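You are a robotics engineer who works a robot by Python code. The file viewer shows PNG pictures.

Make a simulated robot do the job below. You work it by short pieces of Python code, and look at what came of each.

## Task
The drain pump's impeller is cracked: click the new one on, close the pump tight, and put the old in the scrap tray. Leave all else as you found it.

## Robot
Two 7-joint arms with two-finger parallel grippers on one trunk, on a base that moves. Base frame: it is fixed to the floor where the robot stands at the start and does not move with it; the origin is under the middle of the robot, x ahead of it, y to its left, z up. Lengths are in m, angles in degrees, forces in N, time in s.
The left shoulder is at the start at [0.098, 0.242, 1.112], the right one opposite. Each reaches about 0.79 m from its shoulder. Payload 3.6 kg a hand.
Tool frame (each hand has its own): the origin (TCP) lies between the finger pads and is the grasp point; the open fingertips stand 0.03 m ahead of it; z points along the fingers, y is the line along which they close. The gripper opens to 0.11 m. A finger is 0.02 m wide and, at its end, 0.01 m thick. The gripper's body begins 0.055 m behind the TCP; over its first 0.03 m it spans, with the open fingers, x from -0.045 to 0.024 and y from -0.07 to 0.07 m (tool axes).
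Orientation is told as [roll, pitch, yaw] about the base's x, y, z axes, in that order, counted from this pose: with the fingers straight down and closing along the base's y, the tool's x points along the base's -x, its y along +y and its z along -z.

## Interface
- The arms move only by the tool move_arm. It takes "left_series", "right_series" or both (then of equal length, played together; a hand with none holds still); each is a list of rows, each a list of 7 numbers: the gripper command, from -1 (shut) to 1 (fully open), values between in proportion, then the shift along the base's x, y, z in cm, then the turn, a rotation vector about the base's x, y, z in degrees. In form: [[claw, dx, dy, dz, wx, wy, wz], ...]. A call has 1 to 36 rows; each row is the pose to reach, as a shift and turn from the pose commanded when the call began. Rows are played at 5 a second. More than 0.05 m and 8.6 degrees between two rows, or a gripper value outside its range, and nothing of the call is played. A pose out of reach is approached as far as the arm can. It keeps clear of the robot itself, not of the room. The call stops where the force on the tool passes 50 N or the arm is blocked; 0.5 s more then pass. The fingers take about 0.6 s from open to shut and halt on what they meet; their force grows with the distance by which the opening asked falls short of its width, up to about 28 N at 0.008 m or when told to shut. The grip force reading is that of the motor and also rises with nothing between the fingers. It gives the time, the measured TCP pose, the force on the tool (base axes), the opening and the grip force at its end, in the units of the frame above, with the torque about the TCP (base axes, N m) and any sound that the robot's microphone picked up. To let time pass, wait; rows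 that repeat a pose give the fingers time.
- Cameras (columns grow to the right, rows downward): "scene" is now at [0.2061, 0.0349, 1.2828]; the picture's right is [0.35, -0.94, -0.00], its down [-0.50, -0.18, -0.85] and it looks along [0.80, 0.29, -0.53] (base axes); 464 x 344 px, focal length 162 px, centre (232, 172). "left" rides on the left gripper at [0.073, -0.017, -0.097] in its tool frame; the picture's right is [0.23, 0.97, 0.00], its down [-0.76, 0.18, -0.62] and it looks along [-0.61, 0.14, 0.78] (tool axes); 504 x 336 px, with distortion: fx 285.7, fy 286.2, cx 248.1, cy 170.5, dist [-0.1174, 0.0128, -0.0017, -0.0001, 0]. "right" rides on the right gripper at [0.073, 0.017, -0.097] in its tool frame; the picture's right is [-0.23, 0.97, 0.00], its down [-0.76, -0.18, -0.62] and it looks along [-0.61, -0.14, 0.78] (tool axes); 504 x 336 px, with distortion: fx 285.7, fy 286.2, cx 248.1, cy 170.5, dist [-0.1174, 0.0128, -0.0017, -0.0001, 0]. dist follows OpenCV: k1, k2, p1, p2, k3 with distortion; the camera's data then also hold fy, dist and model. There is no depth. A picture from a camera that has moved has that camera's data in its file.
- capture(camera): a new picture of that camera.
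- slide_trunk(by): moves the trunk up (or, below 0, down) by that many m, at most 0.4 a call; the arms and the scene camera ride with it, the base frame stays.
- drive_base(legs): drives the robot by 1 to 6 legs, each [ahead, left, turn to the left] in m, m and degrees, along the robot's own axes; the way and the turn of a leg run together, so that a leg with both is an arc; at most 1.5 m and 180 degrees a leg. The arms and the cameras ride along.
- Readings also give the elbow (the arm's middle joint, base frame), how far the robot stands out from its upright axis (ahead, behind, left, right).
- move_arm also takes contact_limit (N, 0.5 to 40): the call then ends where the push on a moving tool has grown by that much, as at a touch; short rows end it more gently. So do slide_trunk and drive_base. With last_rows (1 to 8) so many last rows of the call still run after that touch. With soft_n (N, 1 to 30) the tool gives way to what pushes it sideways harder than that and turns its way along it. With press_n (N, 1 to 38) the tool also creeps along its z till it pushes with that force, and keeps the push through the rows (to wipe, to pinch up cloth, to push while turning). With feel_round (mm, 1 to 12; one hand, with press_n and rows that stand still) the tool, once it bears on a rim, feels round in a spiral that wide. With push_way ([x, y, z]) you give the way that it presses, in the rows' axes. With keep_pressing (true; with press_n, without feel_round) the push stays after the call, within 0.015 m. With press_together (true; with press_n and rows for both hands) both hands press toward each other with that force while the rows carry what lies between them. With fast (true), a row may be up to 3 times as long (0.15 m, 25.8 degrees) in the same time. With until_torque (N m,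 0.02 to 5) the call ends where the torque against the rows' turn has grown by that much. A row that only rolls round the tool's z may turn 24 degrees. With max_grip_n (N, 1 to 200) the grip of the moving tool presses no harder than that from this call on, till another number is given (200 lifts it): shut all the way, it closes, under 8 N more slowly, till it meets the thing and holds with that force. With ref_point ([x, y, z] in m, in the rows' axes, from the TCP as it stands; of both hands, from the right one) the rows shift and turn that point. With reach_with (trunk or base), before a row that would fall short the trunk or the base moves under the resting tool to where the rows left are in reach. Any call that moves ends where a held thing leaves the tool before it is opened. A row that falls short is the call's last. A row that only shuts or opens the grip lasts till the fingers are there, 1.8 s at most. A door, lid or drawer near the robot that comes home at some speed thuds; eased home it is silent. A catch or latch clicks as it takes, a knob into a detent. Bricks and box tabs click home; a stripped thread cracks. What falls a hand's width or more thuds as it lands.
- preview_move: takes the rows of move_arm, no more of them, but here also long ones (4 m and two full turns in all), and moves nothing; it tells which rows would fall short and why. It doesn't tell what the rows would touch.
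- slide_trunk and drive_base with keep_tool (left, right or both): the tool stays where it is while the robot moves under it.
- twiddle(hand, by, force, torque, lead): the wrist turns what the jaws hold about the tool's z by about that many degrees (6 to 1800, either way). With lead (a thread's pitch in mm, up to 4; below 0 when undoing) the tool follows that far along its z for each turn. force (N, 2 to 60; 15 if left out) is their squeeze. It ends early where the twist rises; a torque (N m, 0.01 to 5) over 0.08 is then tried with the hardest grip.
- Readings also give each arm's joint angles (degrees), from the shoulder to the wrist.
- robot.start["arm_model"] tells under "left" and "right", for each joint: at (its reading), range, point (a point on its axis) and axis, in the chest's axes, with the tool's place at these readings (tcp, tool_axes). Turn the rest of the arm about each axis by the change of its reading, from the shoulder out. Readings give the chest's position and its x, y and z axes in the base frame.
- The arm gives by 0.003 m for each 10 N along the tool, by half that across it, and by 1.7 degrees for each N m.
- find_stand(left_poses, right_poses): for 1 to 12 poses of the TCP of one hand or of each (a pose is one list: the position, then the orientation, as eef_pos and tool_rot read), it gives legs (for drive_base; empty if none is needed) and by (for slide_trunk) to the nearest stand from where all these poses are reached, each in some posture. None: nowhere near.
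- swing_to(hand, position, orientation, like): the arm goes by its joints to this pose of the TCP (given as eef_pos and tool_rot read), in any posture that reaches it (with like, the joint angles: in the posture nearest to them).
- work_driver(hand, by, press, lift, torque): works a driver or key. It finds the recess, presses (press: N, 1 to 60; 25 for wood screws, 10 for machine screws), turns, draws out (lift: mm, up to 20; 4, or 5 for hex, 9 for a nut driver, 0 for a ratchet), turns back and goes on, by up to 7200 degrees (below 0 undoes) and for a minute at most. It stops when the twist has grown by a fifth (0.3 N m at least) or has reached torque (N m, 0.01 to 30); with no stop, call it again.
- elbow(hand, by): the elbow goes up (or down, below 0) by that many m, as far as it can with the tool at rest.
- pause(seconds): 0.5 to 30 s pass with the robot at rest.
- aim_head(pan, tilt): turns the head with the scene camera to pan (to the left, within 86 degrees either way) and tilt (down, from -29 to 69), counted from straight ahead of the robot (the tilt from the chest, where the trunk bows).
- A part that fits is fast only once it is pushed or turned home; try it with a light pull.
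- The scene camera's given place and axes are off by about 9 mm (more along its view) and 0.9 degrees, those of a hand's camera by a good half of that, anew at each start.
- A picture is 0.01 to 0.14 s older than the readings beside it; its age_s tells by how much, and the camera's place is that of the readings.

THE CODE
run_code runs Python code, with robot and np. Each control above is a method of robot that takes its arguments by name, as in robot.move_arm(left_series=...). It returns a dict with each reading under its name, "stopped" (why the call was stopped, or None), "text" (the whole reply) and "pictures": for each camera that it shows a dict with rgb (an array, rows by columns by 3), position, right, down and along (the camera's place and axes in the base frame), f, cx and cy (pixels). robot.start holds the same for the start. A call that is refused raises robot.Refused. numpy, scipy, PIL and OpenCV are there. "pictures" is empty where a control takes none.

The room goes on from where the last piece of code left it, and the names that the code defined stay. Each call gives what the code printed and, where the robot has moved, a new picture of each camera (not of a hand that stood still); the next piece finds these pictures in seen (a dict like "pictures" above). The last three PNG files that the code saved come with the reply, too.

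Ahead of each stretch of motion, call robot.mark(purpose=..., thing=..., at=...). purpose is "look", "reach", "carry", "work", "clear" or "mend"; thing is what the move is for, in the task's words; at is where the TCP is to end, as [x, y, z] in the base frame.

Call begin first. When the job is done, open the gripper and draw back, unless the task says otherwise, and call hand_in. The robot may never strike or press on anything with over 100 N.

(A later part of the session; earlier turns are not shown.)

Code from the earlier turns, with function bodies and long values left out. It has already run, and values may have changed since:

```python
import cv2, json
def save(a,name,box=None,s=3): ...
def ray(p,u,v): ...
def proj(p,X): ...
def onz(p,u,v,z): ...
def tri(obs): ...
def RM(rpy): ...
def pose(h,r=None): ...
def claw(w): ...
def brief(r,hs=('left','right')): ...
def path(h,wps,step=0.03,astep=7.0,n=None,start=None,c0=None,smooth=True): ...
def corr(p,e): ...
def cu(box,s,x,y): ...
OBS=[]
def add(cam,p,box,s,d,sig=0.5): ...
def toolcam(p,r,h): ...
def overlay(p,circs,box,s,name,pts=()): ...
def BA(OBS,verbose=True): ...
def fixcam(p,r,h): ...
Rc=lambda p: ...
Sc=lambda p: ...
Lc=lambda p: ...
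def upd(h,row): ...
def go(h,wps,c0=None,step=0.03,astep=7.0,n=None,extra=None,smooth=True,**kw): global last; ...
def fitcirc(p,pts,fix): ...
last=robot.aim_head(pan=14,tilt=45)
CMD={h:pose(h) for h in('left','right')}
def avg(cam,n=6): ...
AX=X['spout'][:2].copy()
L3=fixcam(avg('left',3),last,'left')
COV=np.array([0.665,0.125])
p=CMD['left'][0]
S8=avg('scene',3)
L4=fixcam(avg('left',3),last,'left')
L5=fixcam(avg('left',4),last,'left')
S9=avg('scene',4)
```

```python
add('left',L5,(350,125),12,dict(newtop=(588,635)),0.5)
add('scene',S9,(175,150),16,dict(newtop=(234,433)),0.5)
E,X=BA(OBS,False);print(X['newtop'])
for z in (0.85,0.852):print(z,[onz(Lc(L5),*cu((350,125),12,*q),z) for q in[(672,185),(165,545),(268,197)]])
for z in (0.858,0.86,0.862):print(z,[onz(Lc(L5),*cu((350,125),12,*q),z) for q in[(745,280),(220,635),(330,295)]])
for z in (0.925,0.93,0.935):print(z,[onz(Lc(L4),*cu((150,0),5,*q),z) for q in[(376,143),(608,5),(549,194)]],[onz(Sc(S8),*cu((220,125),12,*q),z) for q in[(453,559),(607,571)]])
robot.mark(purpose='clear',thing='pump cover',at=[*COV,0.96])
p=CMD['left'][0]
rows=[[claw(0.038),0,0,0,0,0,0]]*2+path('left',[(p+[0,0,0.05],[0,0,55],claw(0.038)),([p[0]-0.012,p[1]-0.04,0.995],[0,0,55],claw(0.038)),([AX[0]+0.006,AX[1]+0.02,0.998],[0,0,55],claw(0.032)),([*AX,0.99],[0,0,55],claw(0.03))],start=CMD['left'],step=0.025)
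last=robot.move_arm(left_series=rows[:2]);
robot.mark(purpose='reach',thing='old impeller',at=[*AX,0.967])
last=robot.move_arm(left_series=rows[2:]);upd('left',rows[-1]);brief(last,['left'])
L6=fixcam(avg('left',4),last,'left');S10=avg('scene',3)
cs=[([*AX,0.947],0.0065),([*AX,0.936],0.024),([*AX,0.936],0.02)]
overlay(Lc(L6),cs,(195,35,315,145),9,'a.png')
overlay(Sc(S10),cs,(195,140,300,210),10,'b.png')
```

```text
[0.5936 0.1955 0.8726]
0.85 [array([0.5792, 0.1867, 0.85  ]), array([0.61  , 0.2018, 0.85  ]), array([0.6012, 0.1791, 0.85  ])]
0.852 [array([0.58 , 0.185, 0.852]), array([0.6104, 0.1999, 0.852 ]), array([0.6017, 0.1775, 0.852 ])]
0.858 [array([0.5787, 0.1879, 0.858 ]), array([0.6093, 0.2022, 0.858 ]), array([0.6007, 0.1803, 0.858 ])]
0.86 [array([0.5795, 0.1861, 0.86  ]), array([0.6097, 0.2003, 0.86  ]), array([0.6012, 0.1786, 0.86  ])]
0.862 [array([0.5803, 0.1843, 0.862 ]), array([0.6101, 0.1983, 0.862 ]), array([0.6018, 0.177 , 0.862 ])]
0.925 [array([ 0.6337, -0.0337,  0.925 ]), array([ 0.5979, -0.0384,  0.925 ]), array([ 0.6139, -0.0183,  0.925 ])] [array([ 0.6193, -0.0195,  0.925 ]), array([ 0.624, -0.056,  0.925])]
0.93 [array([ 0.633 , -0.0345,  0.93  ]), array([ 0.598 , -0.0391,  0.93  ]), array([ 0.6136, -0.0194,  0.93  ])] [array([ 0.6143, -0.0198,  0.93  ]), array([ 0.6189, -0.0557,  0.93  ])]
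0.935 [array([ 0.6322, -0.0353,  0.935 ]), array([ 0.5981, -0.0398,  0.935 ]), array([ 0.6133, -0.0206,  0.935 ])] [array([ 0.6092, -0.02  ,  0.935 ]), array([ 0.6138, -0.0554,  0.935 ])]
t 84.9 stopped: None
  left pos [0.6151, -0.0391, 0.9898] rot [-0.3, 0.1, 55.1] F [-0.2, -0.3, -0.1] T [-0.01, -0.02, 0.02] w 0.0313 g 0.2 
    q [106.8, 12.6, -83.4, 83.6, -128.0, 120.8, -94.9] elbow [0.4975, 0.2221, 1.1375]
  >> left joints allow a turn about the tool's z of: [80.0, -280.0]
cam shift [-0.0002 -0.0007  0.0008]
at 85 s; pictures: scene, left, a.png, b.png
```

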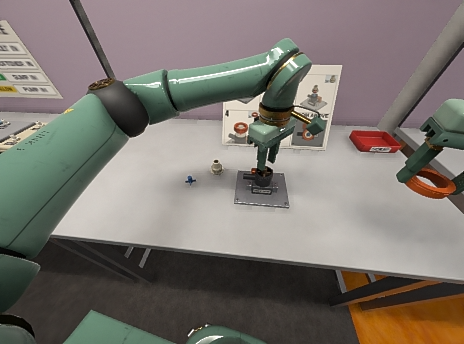

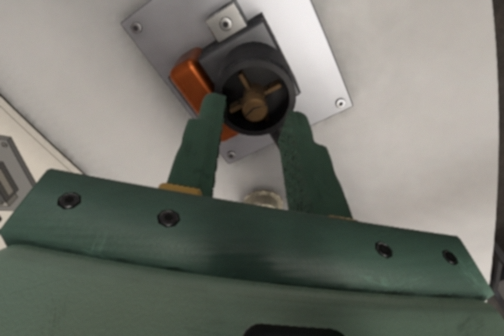

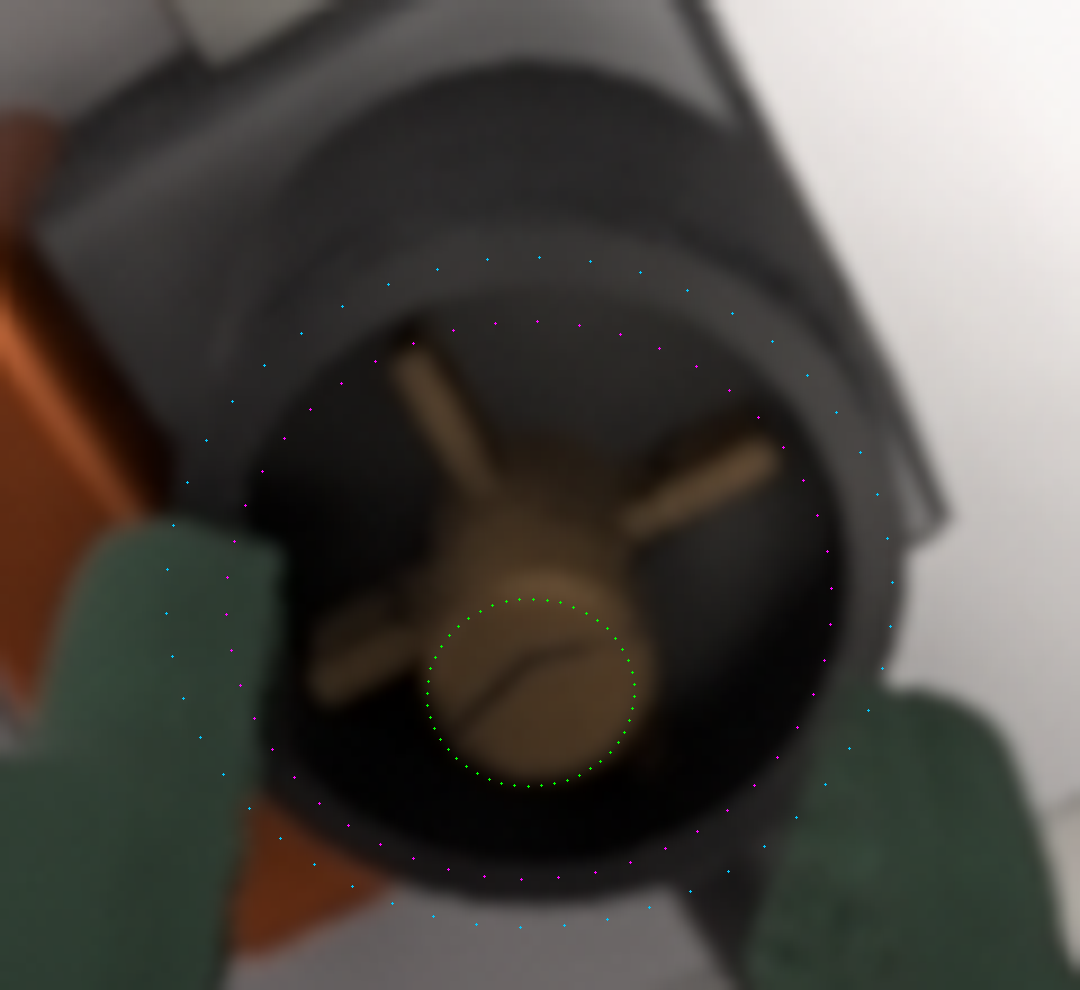

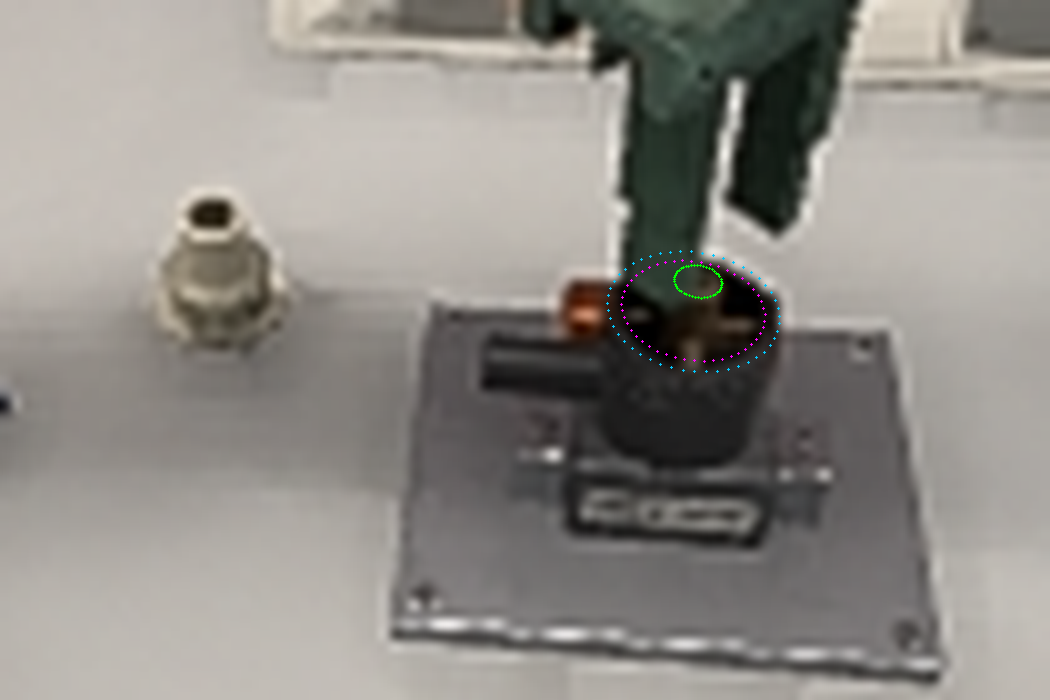

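```python
add('left',L6,(195,35),9,dict(oldtop=(538,678)),0.5)
E,X=BA(OBS,False);print(X['oldtop'],X['newtop'])
def zon(p,u,v,ax):
    o,d=ray(p,u,v);t=(np.array(ax)-o[:2])@d[:2]/(d[:2]@d[:2]);return o+t*d
print('hub',zon(Lc(L6),*cu((195,35),9,538,678),AX))
print('rim',fitcirc(Lc(L6),[cu((195,35),9,*q) for q in[(540,222),(908,560),(540,905),(172,490),(800,330),(330,830)]],dict(x=AX[0],y=AX[1])))
print('blades',fitcirc(Lc(L6),[cu((195,35),9,*q) for q in[(403,343),(778,450),(315,692)]],dict(x=AX[0],y=AX[1])),[onz(Lc(L6),*cu((195,35),9,*q),0.928) for q in[(403,343),(778,450),(315,692)]])
robot.mark(purpose='reach',thing='old impeller',at=[*AX,0.9655])
go('left',[([AX[0]+0.0002,AX[1]+0.0008,0.9655],[0,0,55],claw(0.026))],c0=claw(0.03),step=0.008,contact_limit=4)
if not last['stopped']:
    last=robot.move_arm(left_series=[[-1,0,0,0,0,0,0]]*2);brief(last,['left'])
L7=fixcam(avg('left',4),last,'left');OLD_GRIP=(CMD['left'],pose('left'))
cs=[([*AX,0.9455],0.007),([*AX,0.932],0.025)]
overlay(Lc(L7),cs,(195,55,315,165),9,'a.png')
```

```text
[ 0.6153 -0.037   0.944 ] [0.5935 0.1955 0.8726]
hub [ 0.6147 -0.0374  0.9447]
rim ({'z': 0.9307, 'r': 0.0248}, 0.00108)
blades ({'z': 0.9275, 'r': 0.0181}, 0.00058) [array([ 0.6171, -0.0553,  0.928 ]), array([ 0.5965, -0.0394,  0.928 ]), array([ 0.6326, -0.0343,  0.928 ])]
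t 86.5 stopped: None
  left pos [0.6157, -0.0366, 0.9672] rot [-0.1, 0.2, 54.6] F [0.1, -1.0, 1.0] T [0.0, -0.06, 0.01] w 0.0255 g 0.0 
    q [104.2, 13.2, -84.2, 84.7, -128.8, 118.4, -93.9] elbow [0.4971, 0.2275, 1.1262]
  >> left joints allow a turn about the tool's z of: [80.0, -280.0]
  cmd (array([ 0.6154, -0.0367,  0.9655]), array([ 0.,  0., 55.]))
t 87.3 stopped: None
  left pos [0.6161, -0.0368, 0.9645] rot [0.0, 0.4, 54.7] F [-2.4, 1.9, -0.8] T [-0.03, 0.04, 0.03] w 0.0131 g 27.7 
    q [104.3, 13.2, -84.2, 84.6, -128.7, 118.4, -94.0] elbow [0.4971, 0.2275, 1.1262]
  >> left joints allow a turn about the tool's z of: [80.0, -280.0]
cam shift [-0.0003 -0.0011 -0.0004]
at 87 s; pictures: scene, left, a.png
```

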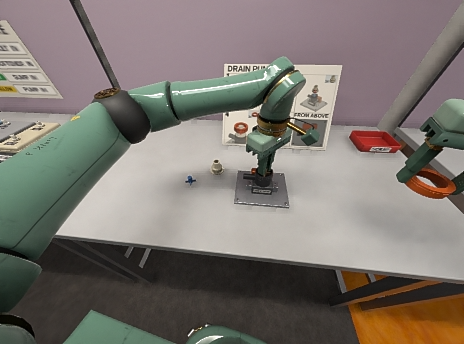

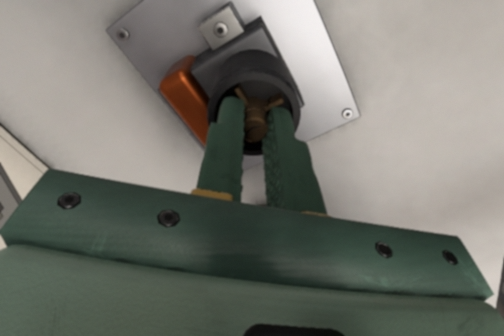

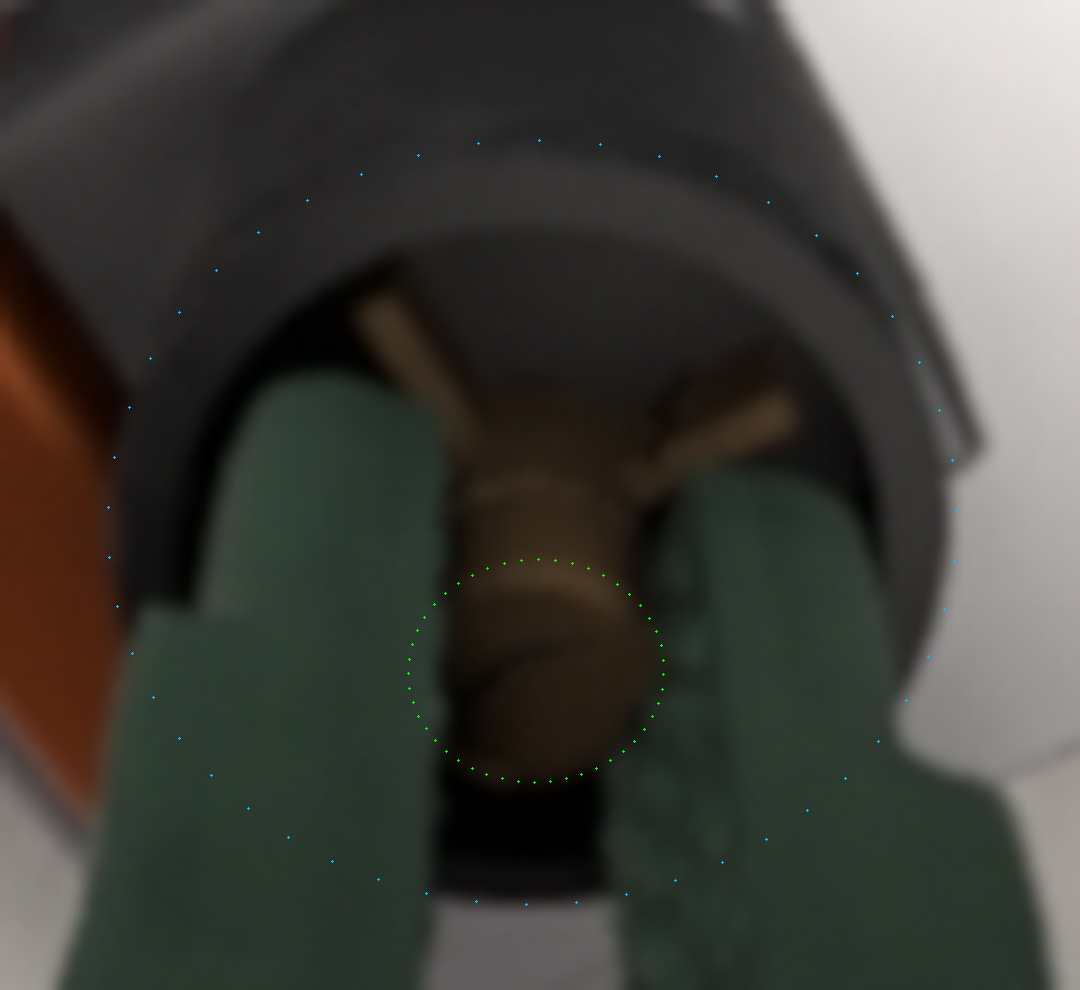

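```python
OLD=np.array([0.515,0.085])
robot.mark(purpose='work',thing='old impeller',at=[*AX,1.0])
p=CMD['left'][0]+[-0.0003,0.0002,0]
go('left',[(p+[0,0,0.035],[0,0,55],-1)],step=0.005)
if not last['stopped'] and last['left_gripper_width']>0.01:
    robot.mark(purpose='carry',thing='old impeller',at=[*OLD,0.895])
    go('left',[(p+[-0.04,0.04,0.038],[0,0,55],-1)],step=0.02)
L8=fixcam(avg('left',5),last,'left');S11=avg('scene',3)
save(np.clip(255*(L8['rgb']/255)**0.7,0,255),'a.png',(110,0,310,160),5)
save(S11['rgb'],'b.png',(195,135,300,210),10)
```

```text
t 89.6 stopped: None
  left pos [0.6145, -0.0378, 1.0003] rot [0.0, 0.2, 54.6] F [0.1, 0.0, 0.1] T [0.0, 0.01, -0.02] w 0.0131 g 28.0 
    q [108.6, 12.9, -83.9, 83.4, -126.3, 121.1, -95.8] elbow [0.4961, 0.2237, 1.1482]
  >> left joints allow a turn about the tool's z of: [80.0, -290.0]
  >> heard: pop
  cmd (array([ 0.6151, -0.0365,  1.0005]), array([ 0.,  0., 55.]))
t 91.1 stopped: None
  left pos [0.5756, 0.0028, 1.003] rot [0.0, 0.2, 54.6] F [-0.3, 1.0, 0.1] T [0.02, -0.03, 0.0] w 0.0131 g 27.8 
    q [106.9, 22.0, -81.0, 98.6, -127.4, 124.0, -91.3] elbow [0.486, 0.2733, 1.142]
  >> left joints allow a turn about the tool's z of: [90.0, -280.0]
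  cmd (array([0.5751, 0.0035, 1.0035]), array([ 0.,  0., 55.]))
cam shift [-0.0001 -0.0006  0.0002]
at 91 s; pictures: scene, left, a.png, b.png
```

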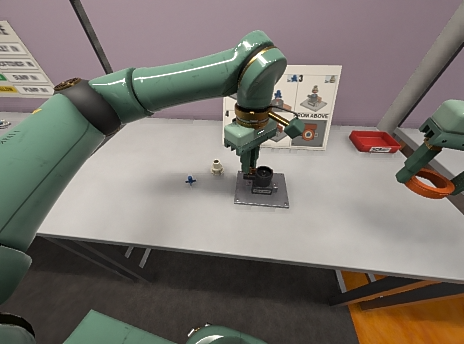

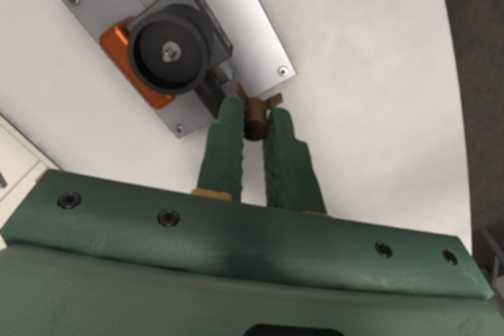

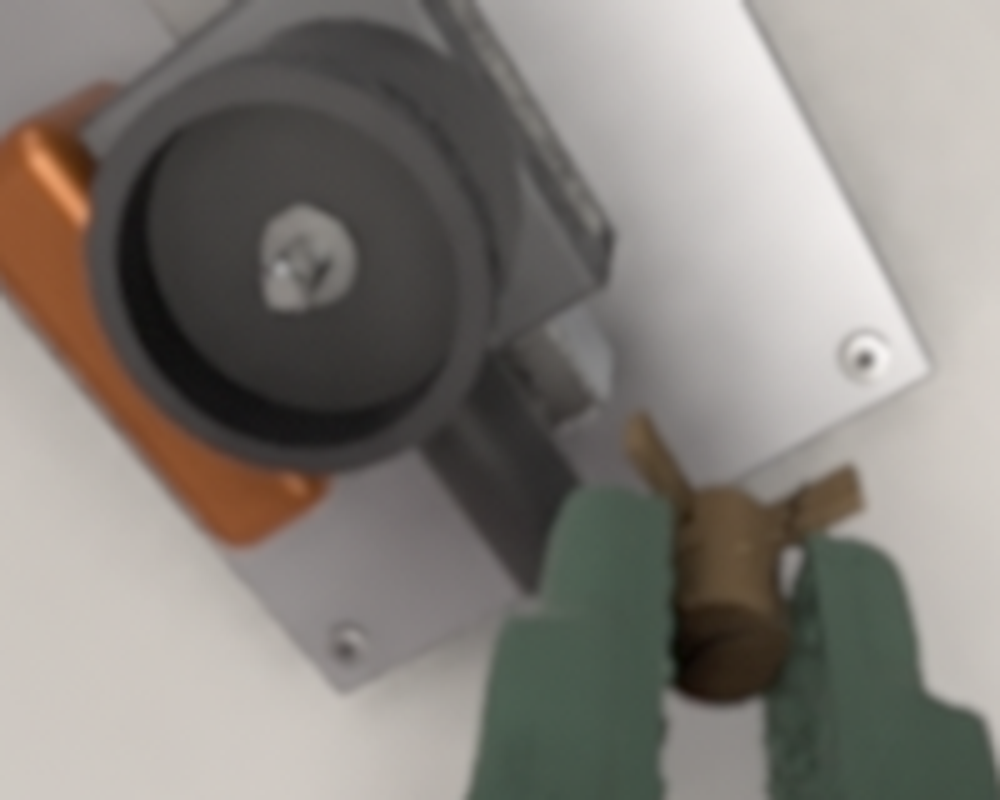

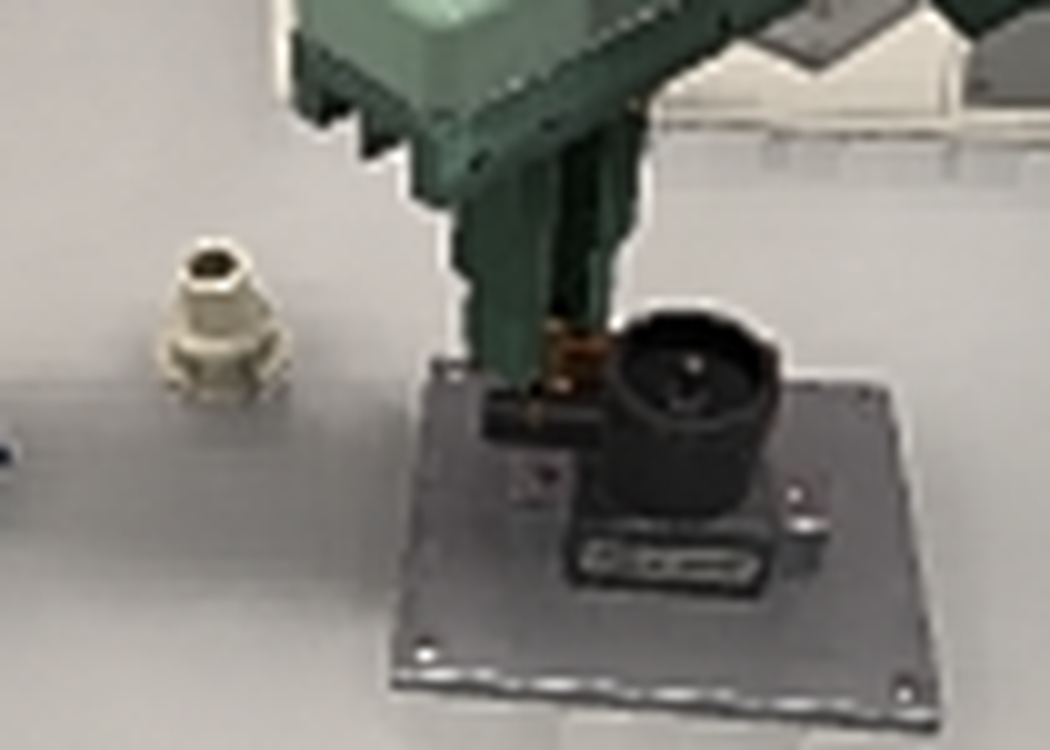

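```python
L8=fixcam(avg('left',16),last,'left')
from scipy.ndimage import gaussian_filter
def deconv(img,box,s=6,sig=0.85,it=30,gam=1.0):
    a=np.asarray(img,float)[box[1]:box[3],box[0]:box[2]]
    a=np.clip(cv2.resize(a,None,fx=s,fy=s,interpolation=cv2.INTER_CUBIC),1,255)
    u=a.copy();g=lambda x:gaussian_filter(x,(sig*s,sig*s,0))
    for _ in range(it): u*=g(a/np.maximum(g(u),1e-3))
    return np.clip(255*(np.clip(u,0,255)/255)**gam,0,255)
save(deconv(L8['rgb'],(150,32,192,74),gam=0.8),'a.png',None,4)
q=dict(Lc(L8));overlay(q,[([*AX,0.930],0.003),([*AX,0.9195],0.006),([*AX,0.931],0.0205)],(120,0,220,100),10,'b.png')
```

```text
cam shift [-0.0001 -0.0006  0.0002]
at 91 s; pictures: a.png, b.png
```

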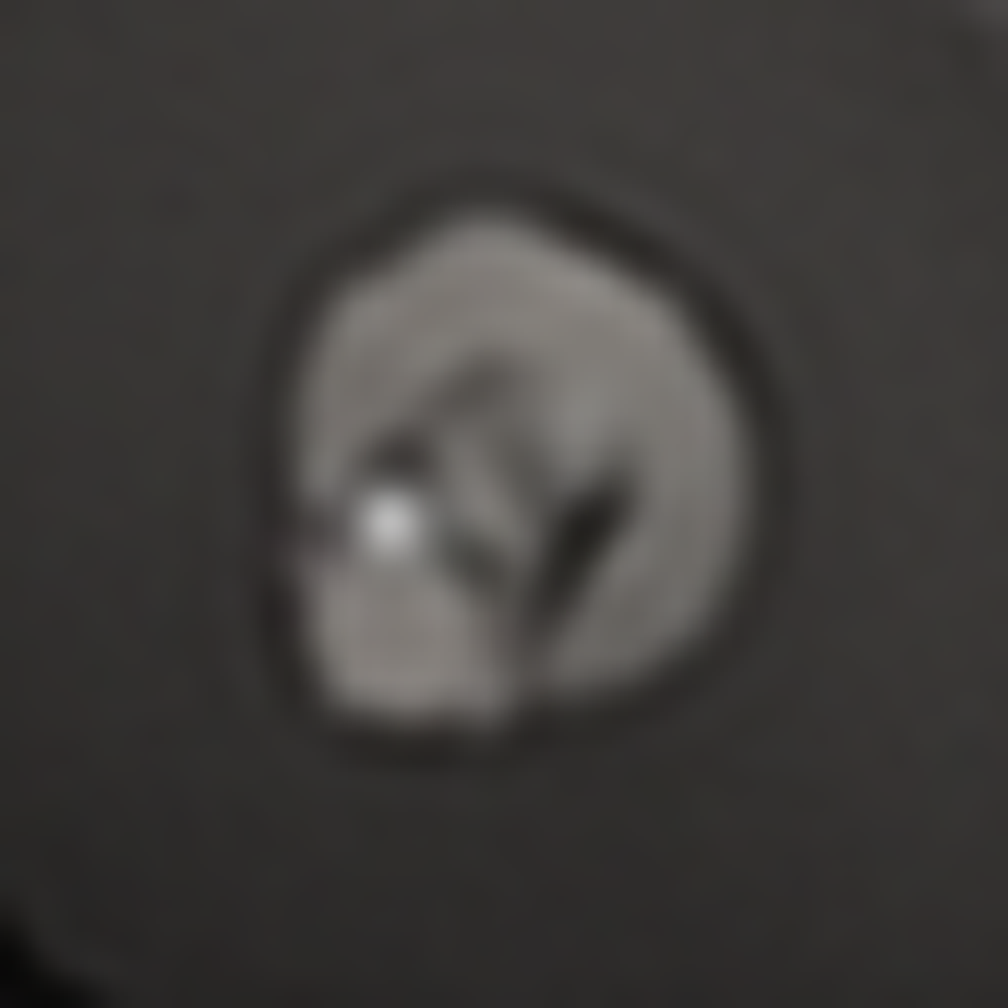

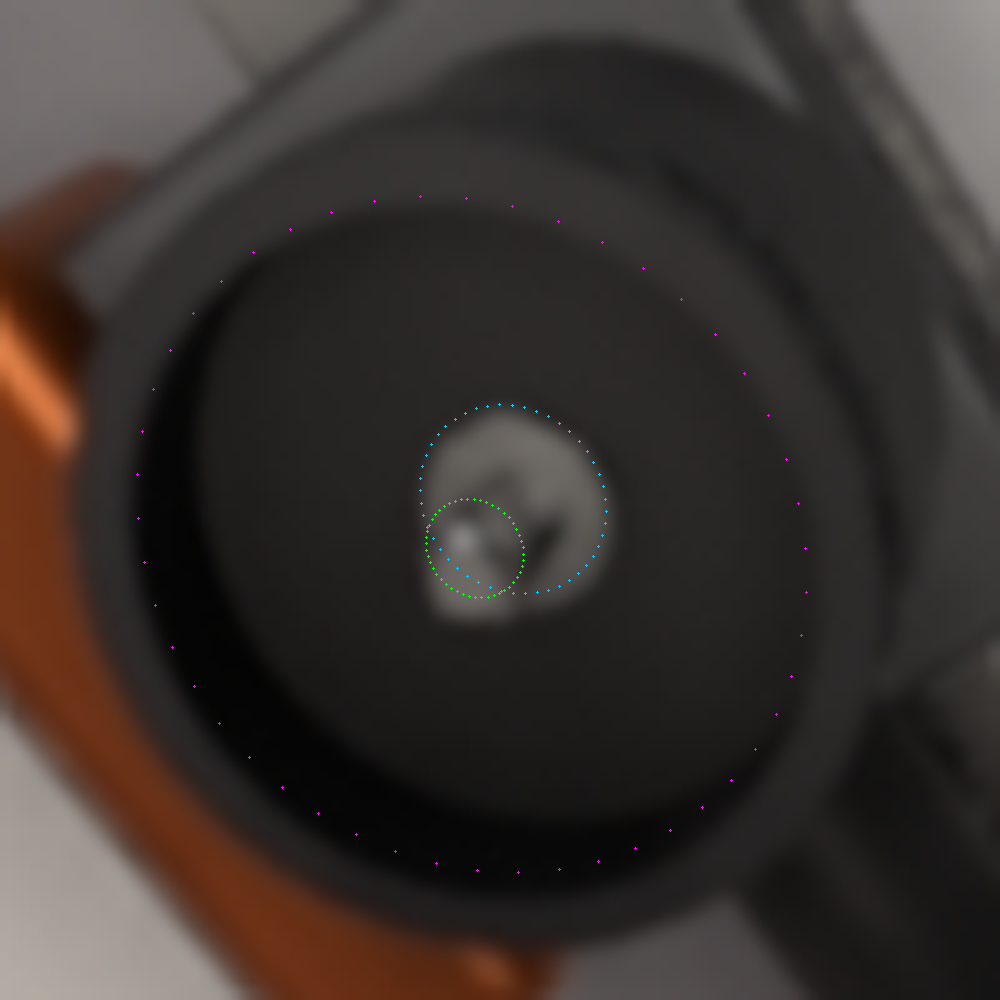

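```python
robot.mark(purpose='carry',thing='old impeller',at=[*OLD,0.894])
go('left',[([OLD[0]+0.008,OLD[1]-0.012,0.96],[0,0,55],-1),([*OLD,0.93],[0,0,55],-1),([*OLD,0.905],[0,0,55],-1)],step=0.028)
go('left',[([*OLD,0.887],[0,0,55],-1)],n=9,smooth=False,contact_limit=2.5)
L9=fixcam(avg('left',4),last,'left')
```

```text
t 93.1 stopped: None
  left pos [0.5146, 0.0835, 0.903] rot [0.0, 0.3, 54.6] F [0.1, 0.7, -0.3] T [-0.01, 0.01, 0.04] w 0.0131 g 27.9 
    q [93.1, 40.6, -82.9, 122.2, -134.0, 115.9, -83.3] elbow [0.4389, 0.3649, 1.0727]
  >> left joints allow a turn about the tool's z of: [100.0, -270.0]
  cmd (array([0.515, 0.085, 0.905]), array([ 0.,  0., 55.]))
t 95.3 stopped: stopped in row 8 (left hand): the force on the tool changed by as much as was asked; the commanded pose now lies on the row's line, as far along as the tool got
  left pos [0.5168, 0.0844, 0.8928] rot [0.0, 0.3, 54.6] F [-0.6, -0.4, 1.0] T [-0.03, 0.04, -0.04] w 0.0131 g 27.9 
    q [91.9, 40.7, -83.7, 121.6, -134.9, 114.4, -83.1] elbow [0.435, 0.3661, 1.0679]
  >> left joints allow a turn about the tool's z of: [100.0, -270.0]
  >> stopped in row 8 (left hand): the force on the tool changed by as much as was asked; the commanded pose now lies on the row's line, as far along as the tool got
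  cmd (array([0.5168, 0.0844, 0.8928]), array([ 0. ,  0.3, 54.6]))
cam shift [0.0013 0.0005 0.0002]
at 95 s; pictures: scene, left
```

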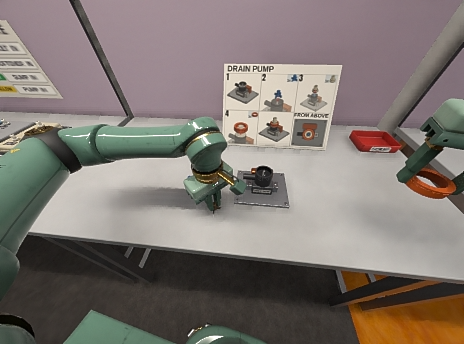

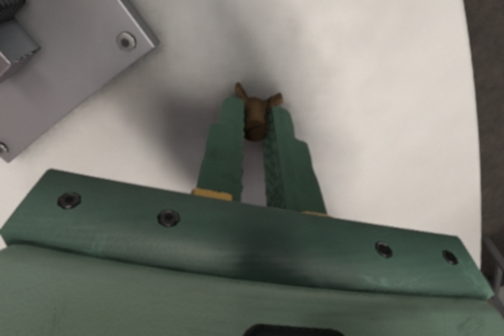

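```python
OLD_DOWN=pose('left')
b=(215,70,300,155)
save(np.concatenate([deconv(q['rgb'],b,s=5,it=12,gam=0.65) for q in(L7,L8,L9)],1),'a.png',None,1)
```

```text
at 95 s; pictures: a.png
```

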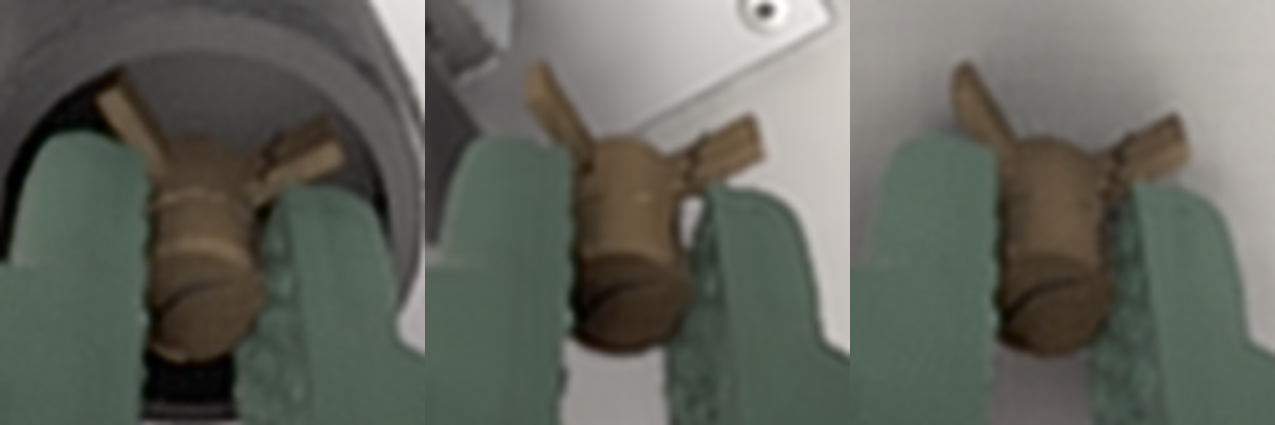

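```python
NEW=X['newtop'][:2].copy()
p=CMD['left'][0]
robot.mark(purpose='clear',thing='old impeller',at=[*OLD,0.925])
last=robot.move_arm(left_series=[[claw(0.03),0,0,0,0,0,0]])
robot.mark(purpose='reach',thing='new impeller',at=[*NEW,0.892])
go('left',[(p+[0,0,0.03],[0,0,55],claw(0.03)),([p[0]+0.02,p[1]+0.03,0.935],[0,0,60],claw(0.03)),([NEW[0]-0.008,NEW[1]-0.012,0.93],[0,0,71],claw(0.03)),([*NEW,0.913],[0,0,72],claw(0.03))],step=0.022)
L10=fixcam(avg('left',6),last,'left');S12=avg('scene',3)
q=dict(Lc(L10));overlay(q,[([*NEW,0.8726],0.007),([*NEW,0.856],0.018)],(205,55,305,145),10,'a.png')
save(S12['rgb'],'b.png',(165,135,300,225),8)
```

```text
t 98.3 stopped: None
  left pos [0.5929, 0.1938, 0.9131] rot [0.1, -0.1, 72.0] F [-0.5, -0.6, 0.7] T [-0.05, -0.02, 0.04] w 0.0298 g 0.1 
    q [96.0, 52.1, -83.1, 106.6, -130.8, 113.6, -91.3] elbow [0.3985, 0.4115, 1.0902]
  >> left joints allow a turn about the tool's z of: [90.0, -280.0]
  cmd (array([0.5935, 0.1955, 0.913 ]), array([ 0.,  0., 72.]))
cam shift [-0.0007 -0.0024 -0.0003]
at 98 s; pictures: scene, left, a.png, b.png
```

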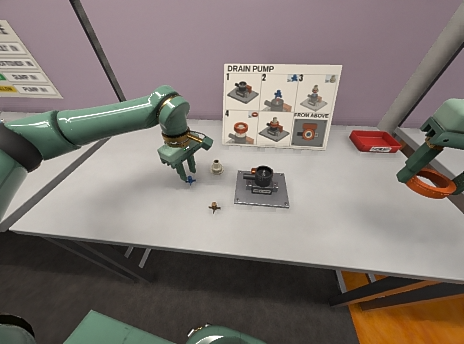

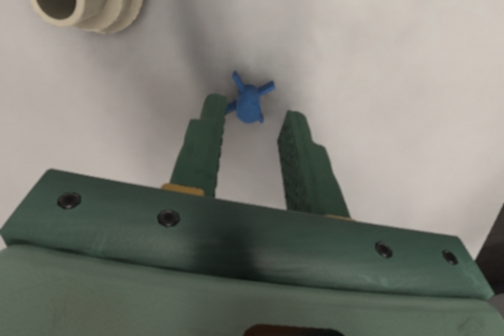

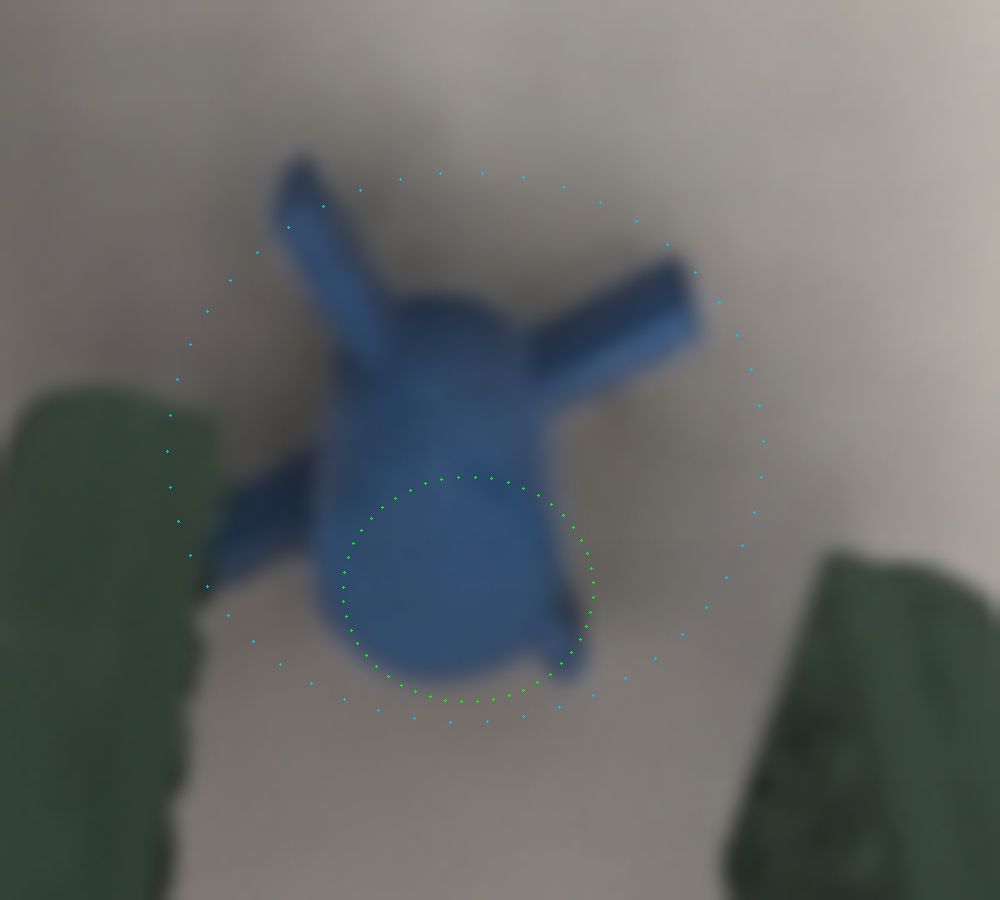

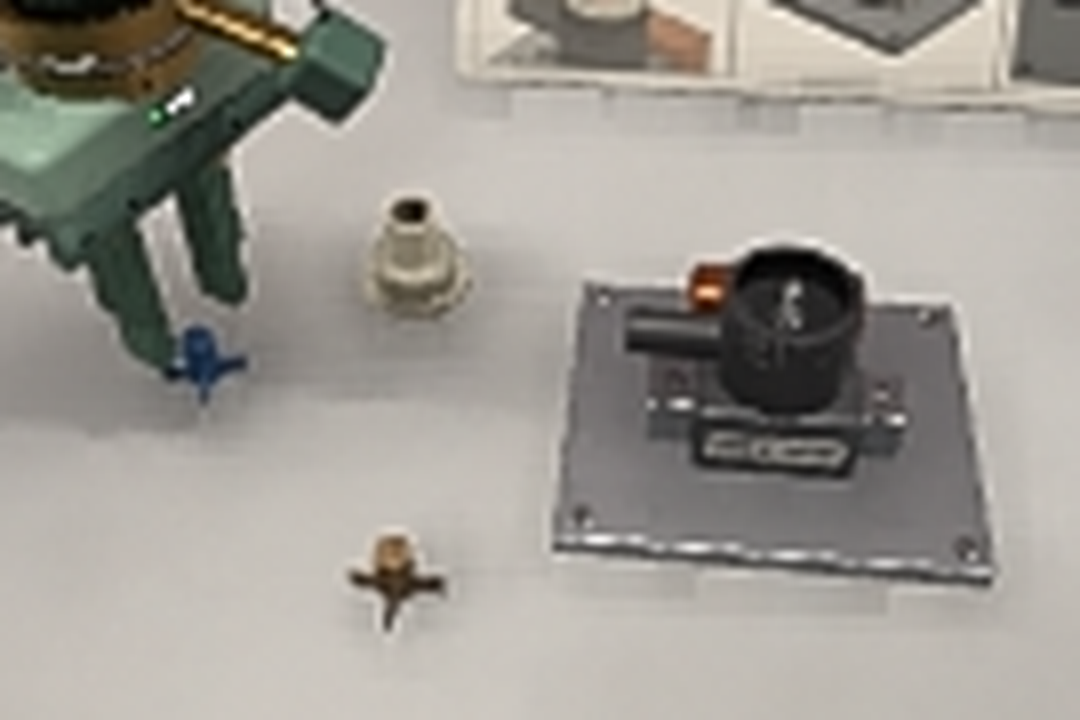

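```python
c=onz(Lc(L10),*cu((205,55),10,437,570),0.8724)
bl=[onz(Lc(L10),*cu((205,55),10,*q),0.8555) for q in[(285,205),(700,325),(572,680)]]
ang=np.degrees(np.arctan2(*(bl[2]-bl[0])[1::-1]))
print(c,bl,(bl[0]+bl[2])/2,ang)
NEW=(c[:2]+(bl[0]+bl[2])[:2]/2)/2
err=CMD['left'][0]-pose('left')[0];print(NEW,err)
robot.mark(purpose='reach',thing='new impeller',at=[*NEW,0.892])
go('left',[([NEW[0]+0.5*err[0],NEW[1]+0.5*err[1],0.8915],[0,0,72],claw(0.025))],c0=claw(0.03),step=0.008)
L11=fixcam(avg('left',6),last,'left')
overlay(Lc(L11),[([*NEW,0.8724],0.007),([*NEW,0.8555],0.018),([*pose('left')[0][:2],0.8724],0.007)],(205,65,305,155),10,'a.png')
```

```text
[0.5952 0.1941 0.8724] [array([0.6026, 0.1788, 0.8555]), array([0.5791, 0.1881, 0.8555]), array([0.5879, 0.2113, 0.8555])] [0.5953 0.195  0.8555] 114.34656090025307
[0.5952 0.1946] [ 0.0006  0.0017 -0.0001]
t 100.1 stopped: None
  left pos [0.5943, 0.1954, 0.8908] rot [-0.1, -0.4, 72.3] F [0.5, 0.3, -0.8] T [0.0, -0.01, -0.02] w 0.0238 g 0.1 
    q [93.3, 51.8, -83.6, 106.3, -132.0, 110.6, -89.5] elbow [0.4026, 0.4109, 1.0808]
  >> left joints allow a turn about the tool's z of: [90.0, -280.0]
  cmd (array([0.5955, 0.1954, 0.8915]), array([ 0.,  0., 72.]))
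cam shift [ 0.0004  0.0009 -0.0001]
at 100 s; pictures: scene, left, a.png
```

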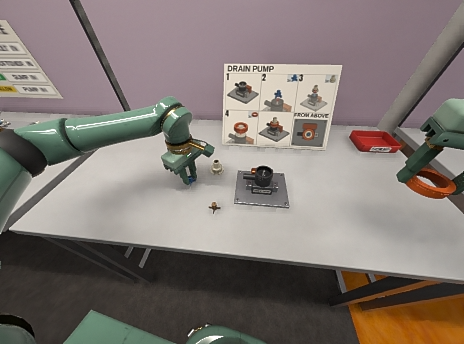

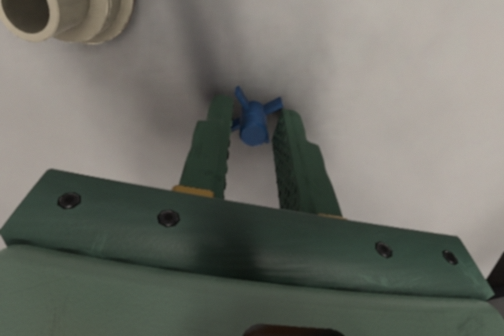

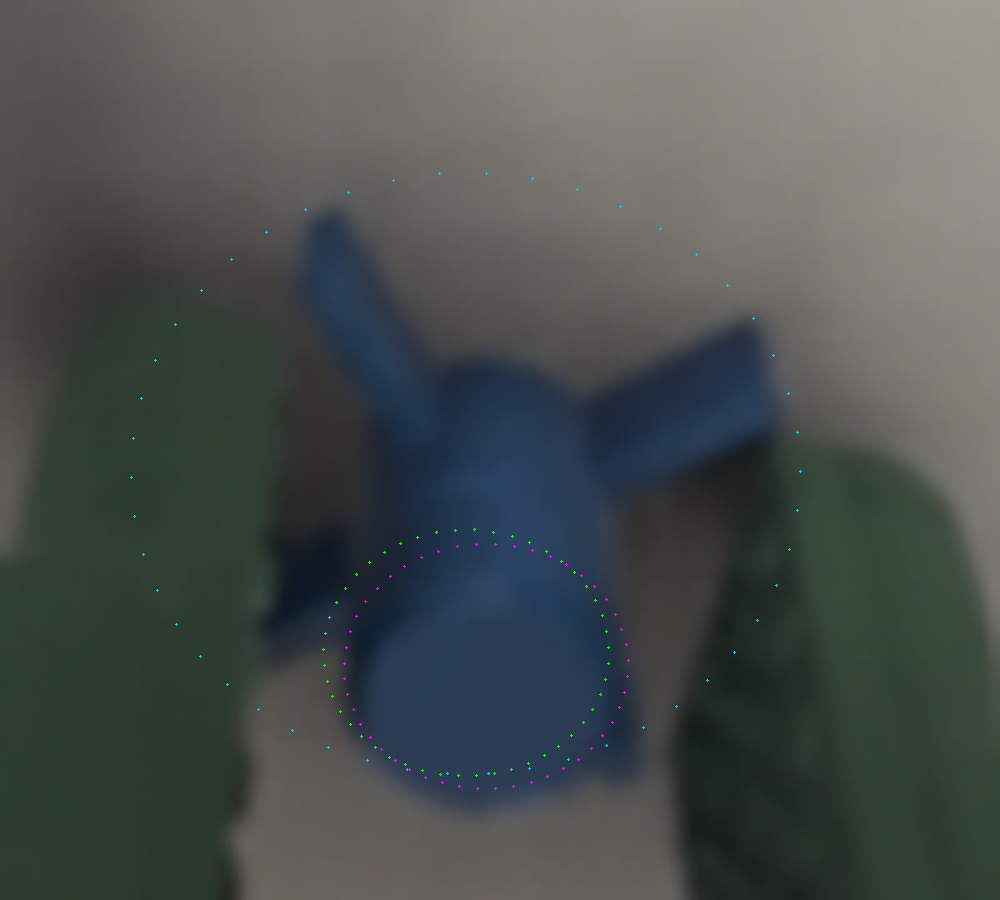

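```python
last=robot.move_arm(left_series=[[-1,0,0,0,0,0,0]]*2);brief(last,['left'])
L12=fixcam(avg('left',6),last,'left')
p=CMD['left'][0]
if 0.011<last['left_gripper_width']<0.015:
    robot.mark(purpose='carry',thing='new impeller',at=[*AX,0.965])
    go('left',[(p+[0,-0.003,0.04],[0,0,71],-1),([0.598,0.14,0.99],[0,0,66],-1),([0.612,-0.01,1.003],[0,0,56.5],-1),([0.6147,-0.037,0.997],[0,0,55.5],-1),([0.6147,-0.037,0.984],[0,0,55.5],-1)],step=0.028)
    L13=fixcam(avg('left',8),last,'left');S13=avg('scene',3)
    b=(215,70,300,155)
    save(np.concatenate([deconv(q['rgb'],b,s=5,it=12,gam=0.65) for q in(L9,L12,L13)],1),'a.png',None,1)
    save(deconv(L13['rgb'],(195,30,315,150),s=8,it=12,gam=0.6),'b.png',None,1)
```

```text
t 100.9 stopped: None
  left pos [0.5948, 0.1954, 0.8913] rot [-0.2, -0.3, 72.3] F [-0.4, -0.3, -0.6] T [0.01, 0.01, 0.0] w 0.0127 g 27.5 
    q [93.4, 51.7, -83.6, 106.2, -132.0, 110.7, -89.6] elbow [0.4027, 0.41, 1.0824]
  >> left joints allow a turn about the tool's z of: [90.0, -280.0]
cam shift [ 0.0007  0.0004 -0.0001]
t 104.4 stopped: None
  left pos [0.6134, -0.0379, 0.9847] rot [0.1, -0.4, 55.6] F [0.0, 0.1, -0.2] T [0.0, -0.01, 0.02] w 0.0127 g 28.0 
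    q [106.2, 12.7, -83.3, 84.4, -129.1, 121.3, -94.1] elbow [0.4963, 0.2225, 1.132]
  >> left joints allow a turn about the tool's z of: [80.0, -280.0]
  cmd (array([ 0.6147, -0.037 ,  0.984 ]), array([ 0. ,  0. , 55.5]))
cam shift [-0.0006 -0.0009  0.0005]
at 104 s; pictures: scene, left, a.png, b.png
```

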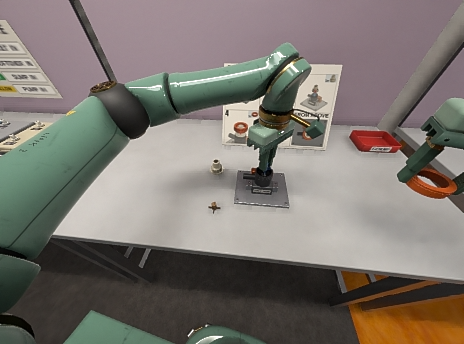

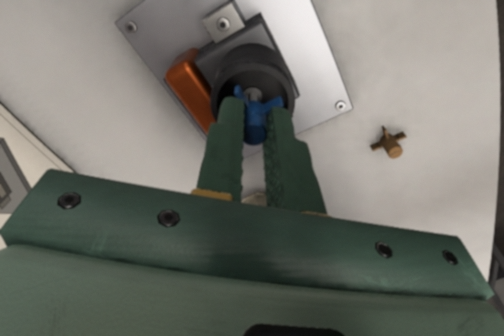

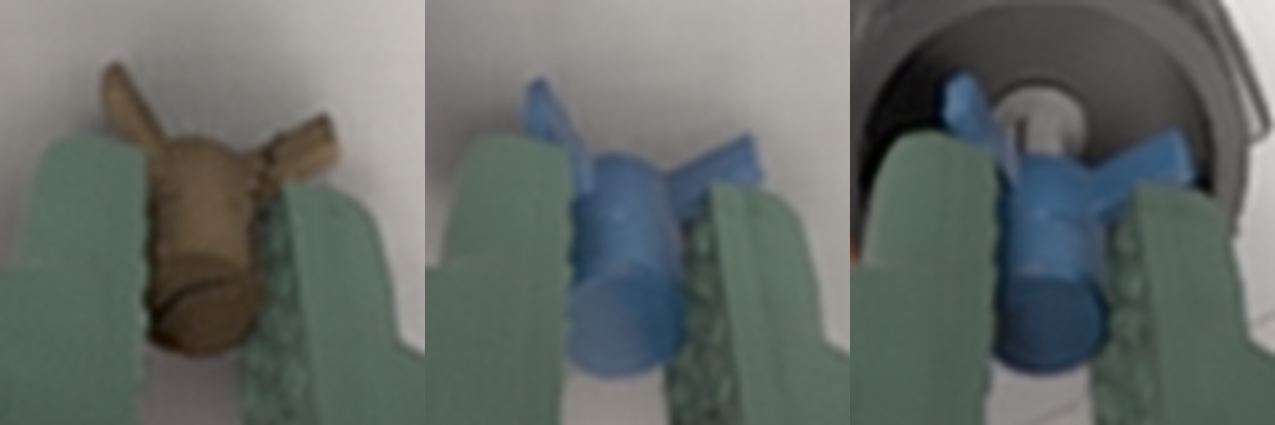

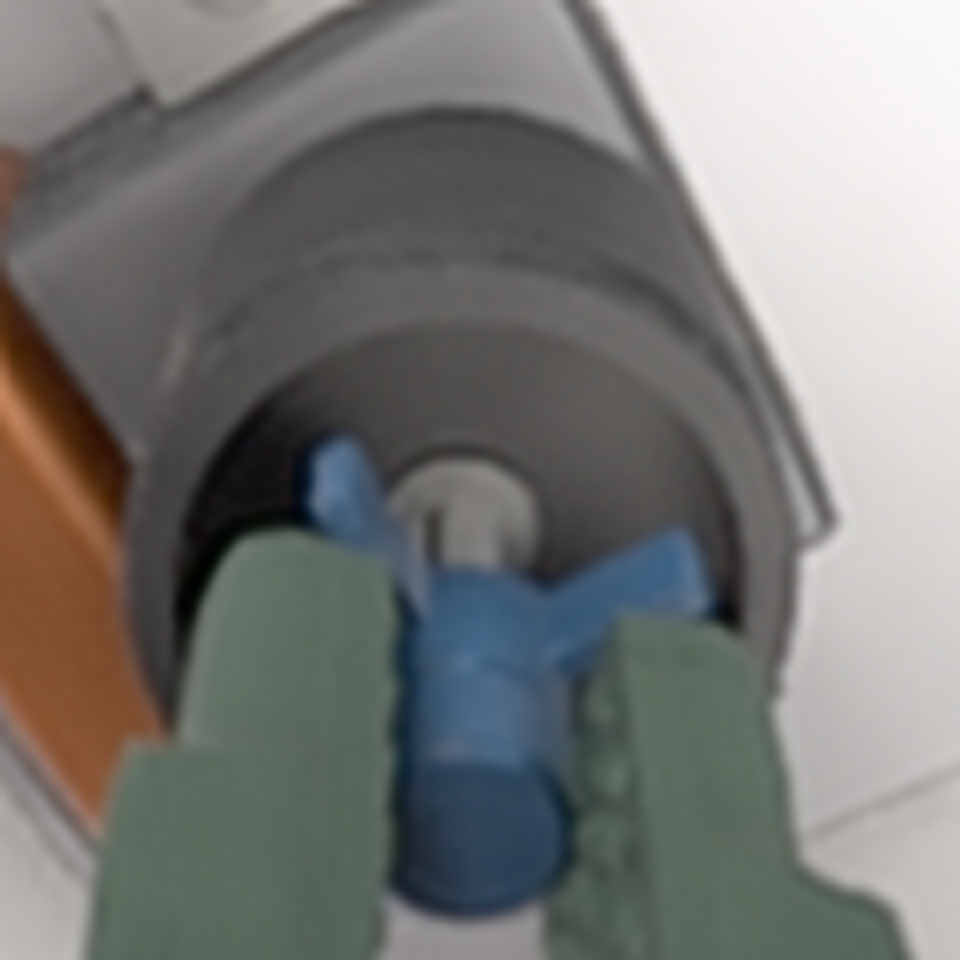

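```python
from scipy.ndimage import map_coordinates
def edgecirc(p,c,r_,angs,sign=1,w=0.003):
    g=np.log(np.asarray(p['rgb'],float).mean(2)+5);pts=[]
    for a in np.radians(angs):
        rr=np.linspace(r_-w,r_+w,61);Q=np.array(c)+np.stack([rr*np.cos(a),rr*np.sin(a),0*rr],1)
        uv=proj(p,Q);v=np.exp(map_coordinates(g,[uv[:,1],uv[:,0]],order=3));d=sign*np.gradient(gaussian_filter(v,2))
        pts.append(uv[np.argmax(d)])
    return pts
angs=np.arange(248-70,248+71,10)
for n_,q in(('L6',L6),('L7',L7),('L13',L13)):
    pts=edgecirc(Lc(q),[*AX,0.931],0.0205,angs if n_!='L7' else [200,210,220,230,240,250,260,270,280,290,300],1,0.0025)
    print(n_,fitcirc(Lc(q),pts,dict(z=0.931)),fitcirc(Lc(q),pts,dict(z=0.931,r=0.0205)))
print('old hub in L7',onz(Lc(L7),*cu((215,70),5,205,306),0.9445))
print('old hub in L6',onz(Lc(L6),*cu((195,35),9,538,678),0.9445))
tz=pose('left')[0][2]
for dz in(0.018,0.019,0.020):
    print('new hub',dz,onz(Lc(L13),*cu((195,30),8,477,838),tz-dz))
print('washer',[onz(Lc(L13),*cu((195,30),8,464,527),z) for z in(0.918,0.9195)])
pts=edgecirc(Lc(L13),[*AX,0.9195],0.006,np.arange(248-70,248+60,10),-1,0.0025);print(fitcirc(Lc(L13),pts,dict(z=0.9195)),fitcirc(Lc(L13),pts,dict(z=0.9195,r=0.006)))
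```

```text
L6 ({'x': 0.6146, 'y': -0.0371, 'r': 0.0209}, 0.00035) ({'x': 0.6144, 'y': -0.0375}, 0.00038)
L7 ({'x': 0.6156, 'y': -0.0366, 'r': 0.021}, 0.00018) ({'x': 0.6154, 'y': -0.037}, 0.00023)
L13 ({'x': 0.6144, 'y': -0.0351, 'r': 0.0214}, 8e-05) ({'x': 0.6141, 'y': -0.0361}, 0.00051)
old hub in L7 [ 0.615  -0.036   0.9445]
old hub in L6 [ 0.6148 -0.0373  0.9445]
new hub 0.018 [ 0.6134 -0.0364  0.9667]
new hub 0.019 [ 0.6136 -0.0358  0.9657]
new hub 0.02 [ 0.6138 -0.0352  0.9647]
washer [array([ 0.6142, -0.0351,  0.918 ]), array([ 0.6139, -0.0358,  0.9195])]
({'x': 0.6146, 'y': -0.0352, 'r': 0.0063}, 5e-05) ({'x': 0.6144, 'y': -0.0356}, 9e-05)
at 104 s; pictures: none, as the robot has not moved
```

```python
robot.mark(purpose='work',thing='new impeller',at=[*AX,0.963])
p=CMD['left'][0]+[0.0005,0.0004,0]
go('left',[([p[0],p[1],0.979],[0,0,55.5],-1),([p[0],p[1],0.961],[0,0,55.5],-1)],n=12,step=0.002,smooth=False,contact_limit=4)
L14=fixcam(avg('left',6),last,'left')
save(np.concatenate([deconv(q['rgb'],(195,40,315,160),s=5,it=12,gam=0.6) for q in(L7,L14)],1),'b.png',None,1)
```

```text
t 107.2 stopped: stopped in row 12 (left hand): the force on the tool changed by as much as was asked; the commanded pose now lies on the row's line, as far along as the tool got
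  left pos [0.615, -0.0396, 0.9642] rot [0.0, -0.3, 55.7] F [-1.1, -3.5, -1.5] T [-0.06, -0.04, -0.02] w 0.0127 g 28.2 
    q [104.1, 13.1, -83.9, 85.2, -129.8, 119.2, -92.8] elbow [0.497, 0.2258, 1.121]
  >> left joints allow a turn about the tool's z of: [80.0, -280.0]
  >> heard: snap
  >> stopped in row 12 (left hand): the force on the tool changed by as much as was asked; the commanded pose now lies on the row's line, as far along as the tool got
  cmd (array([ 0.615 , -0.0396,  0.9642]), array([ 0. , -0.3, 55.7]))
cam shift [ 0.     -0.0018 -0.0003]
at 107 s; pictures: scene, left, b.png
```

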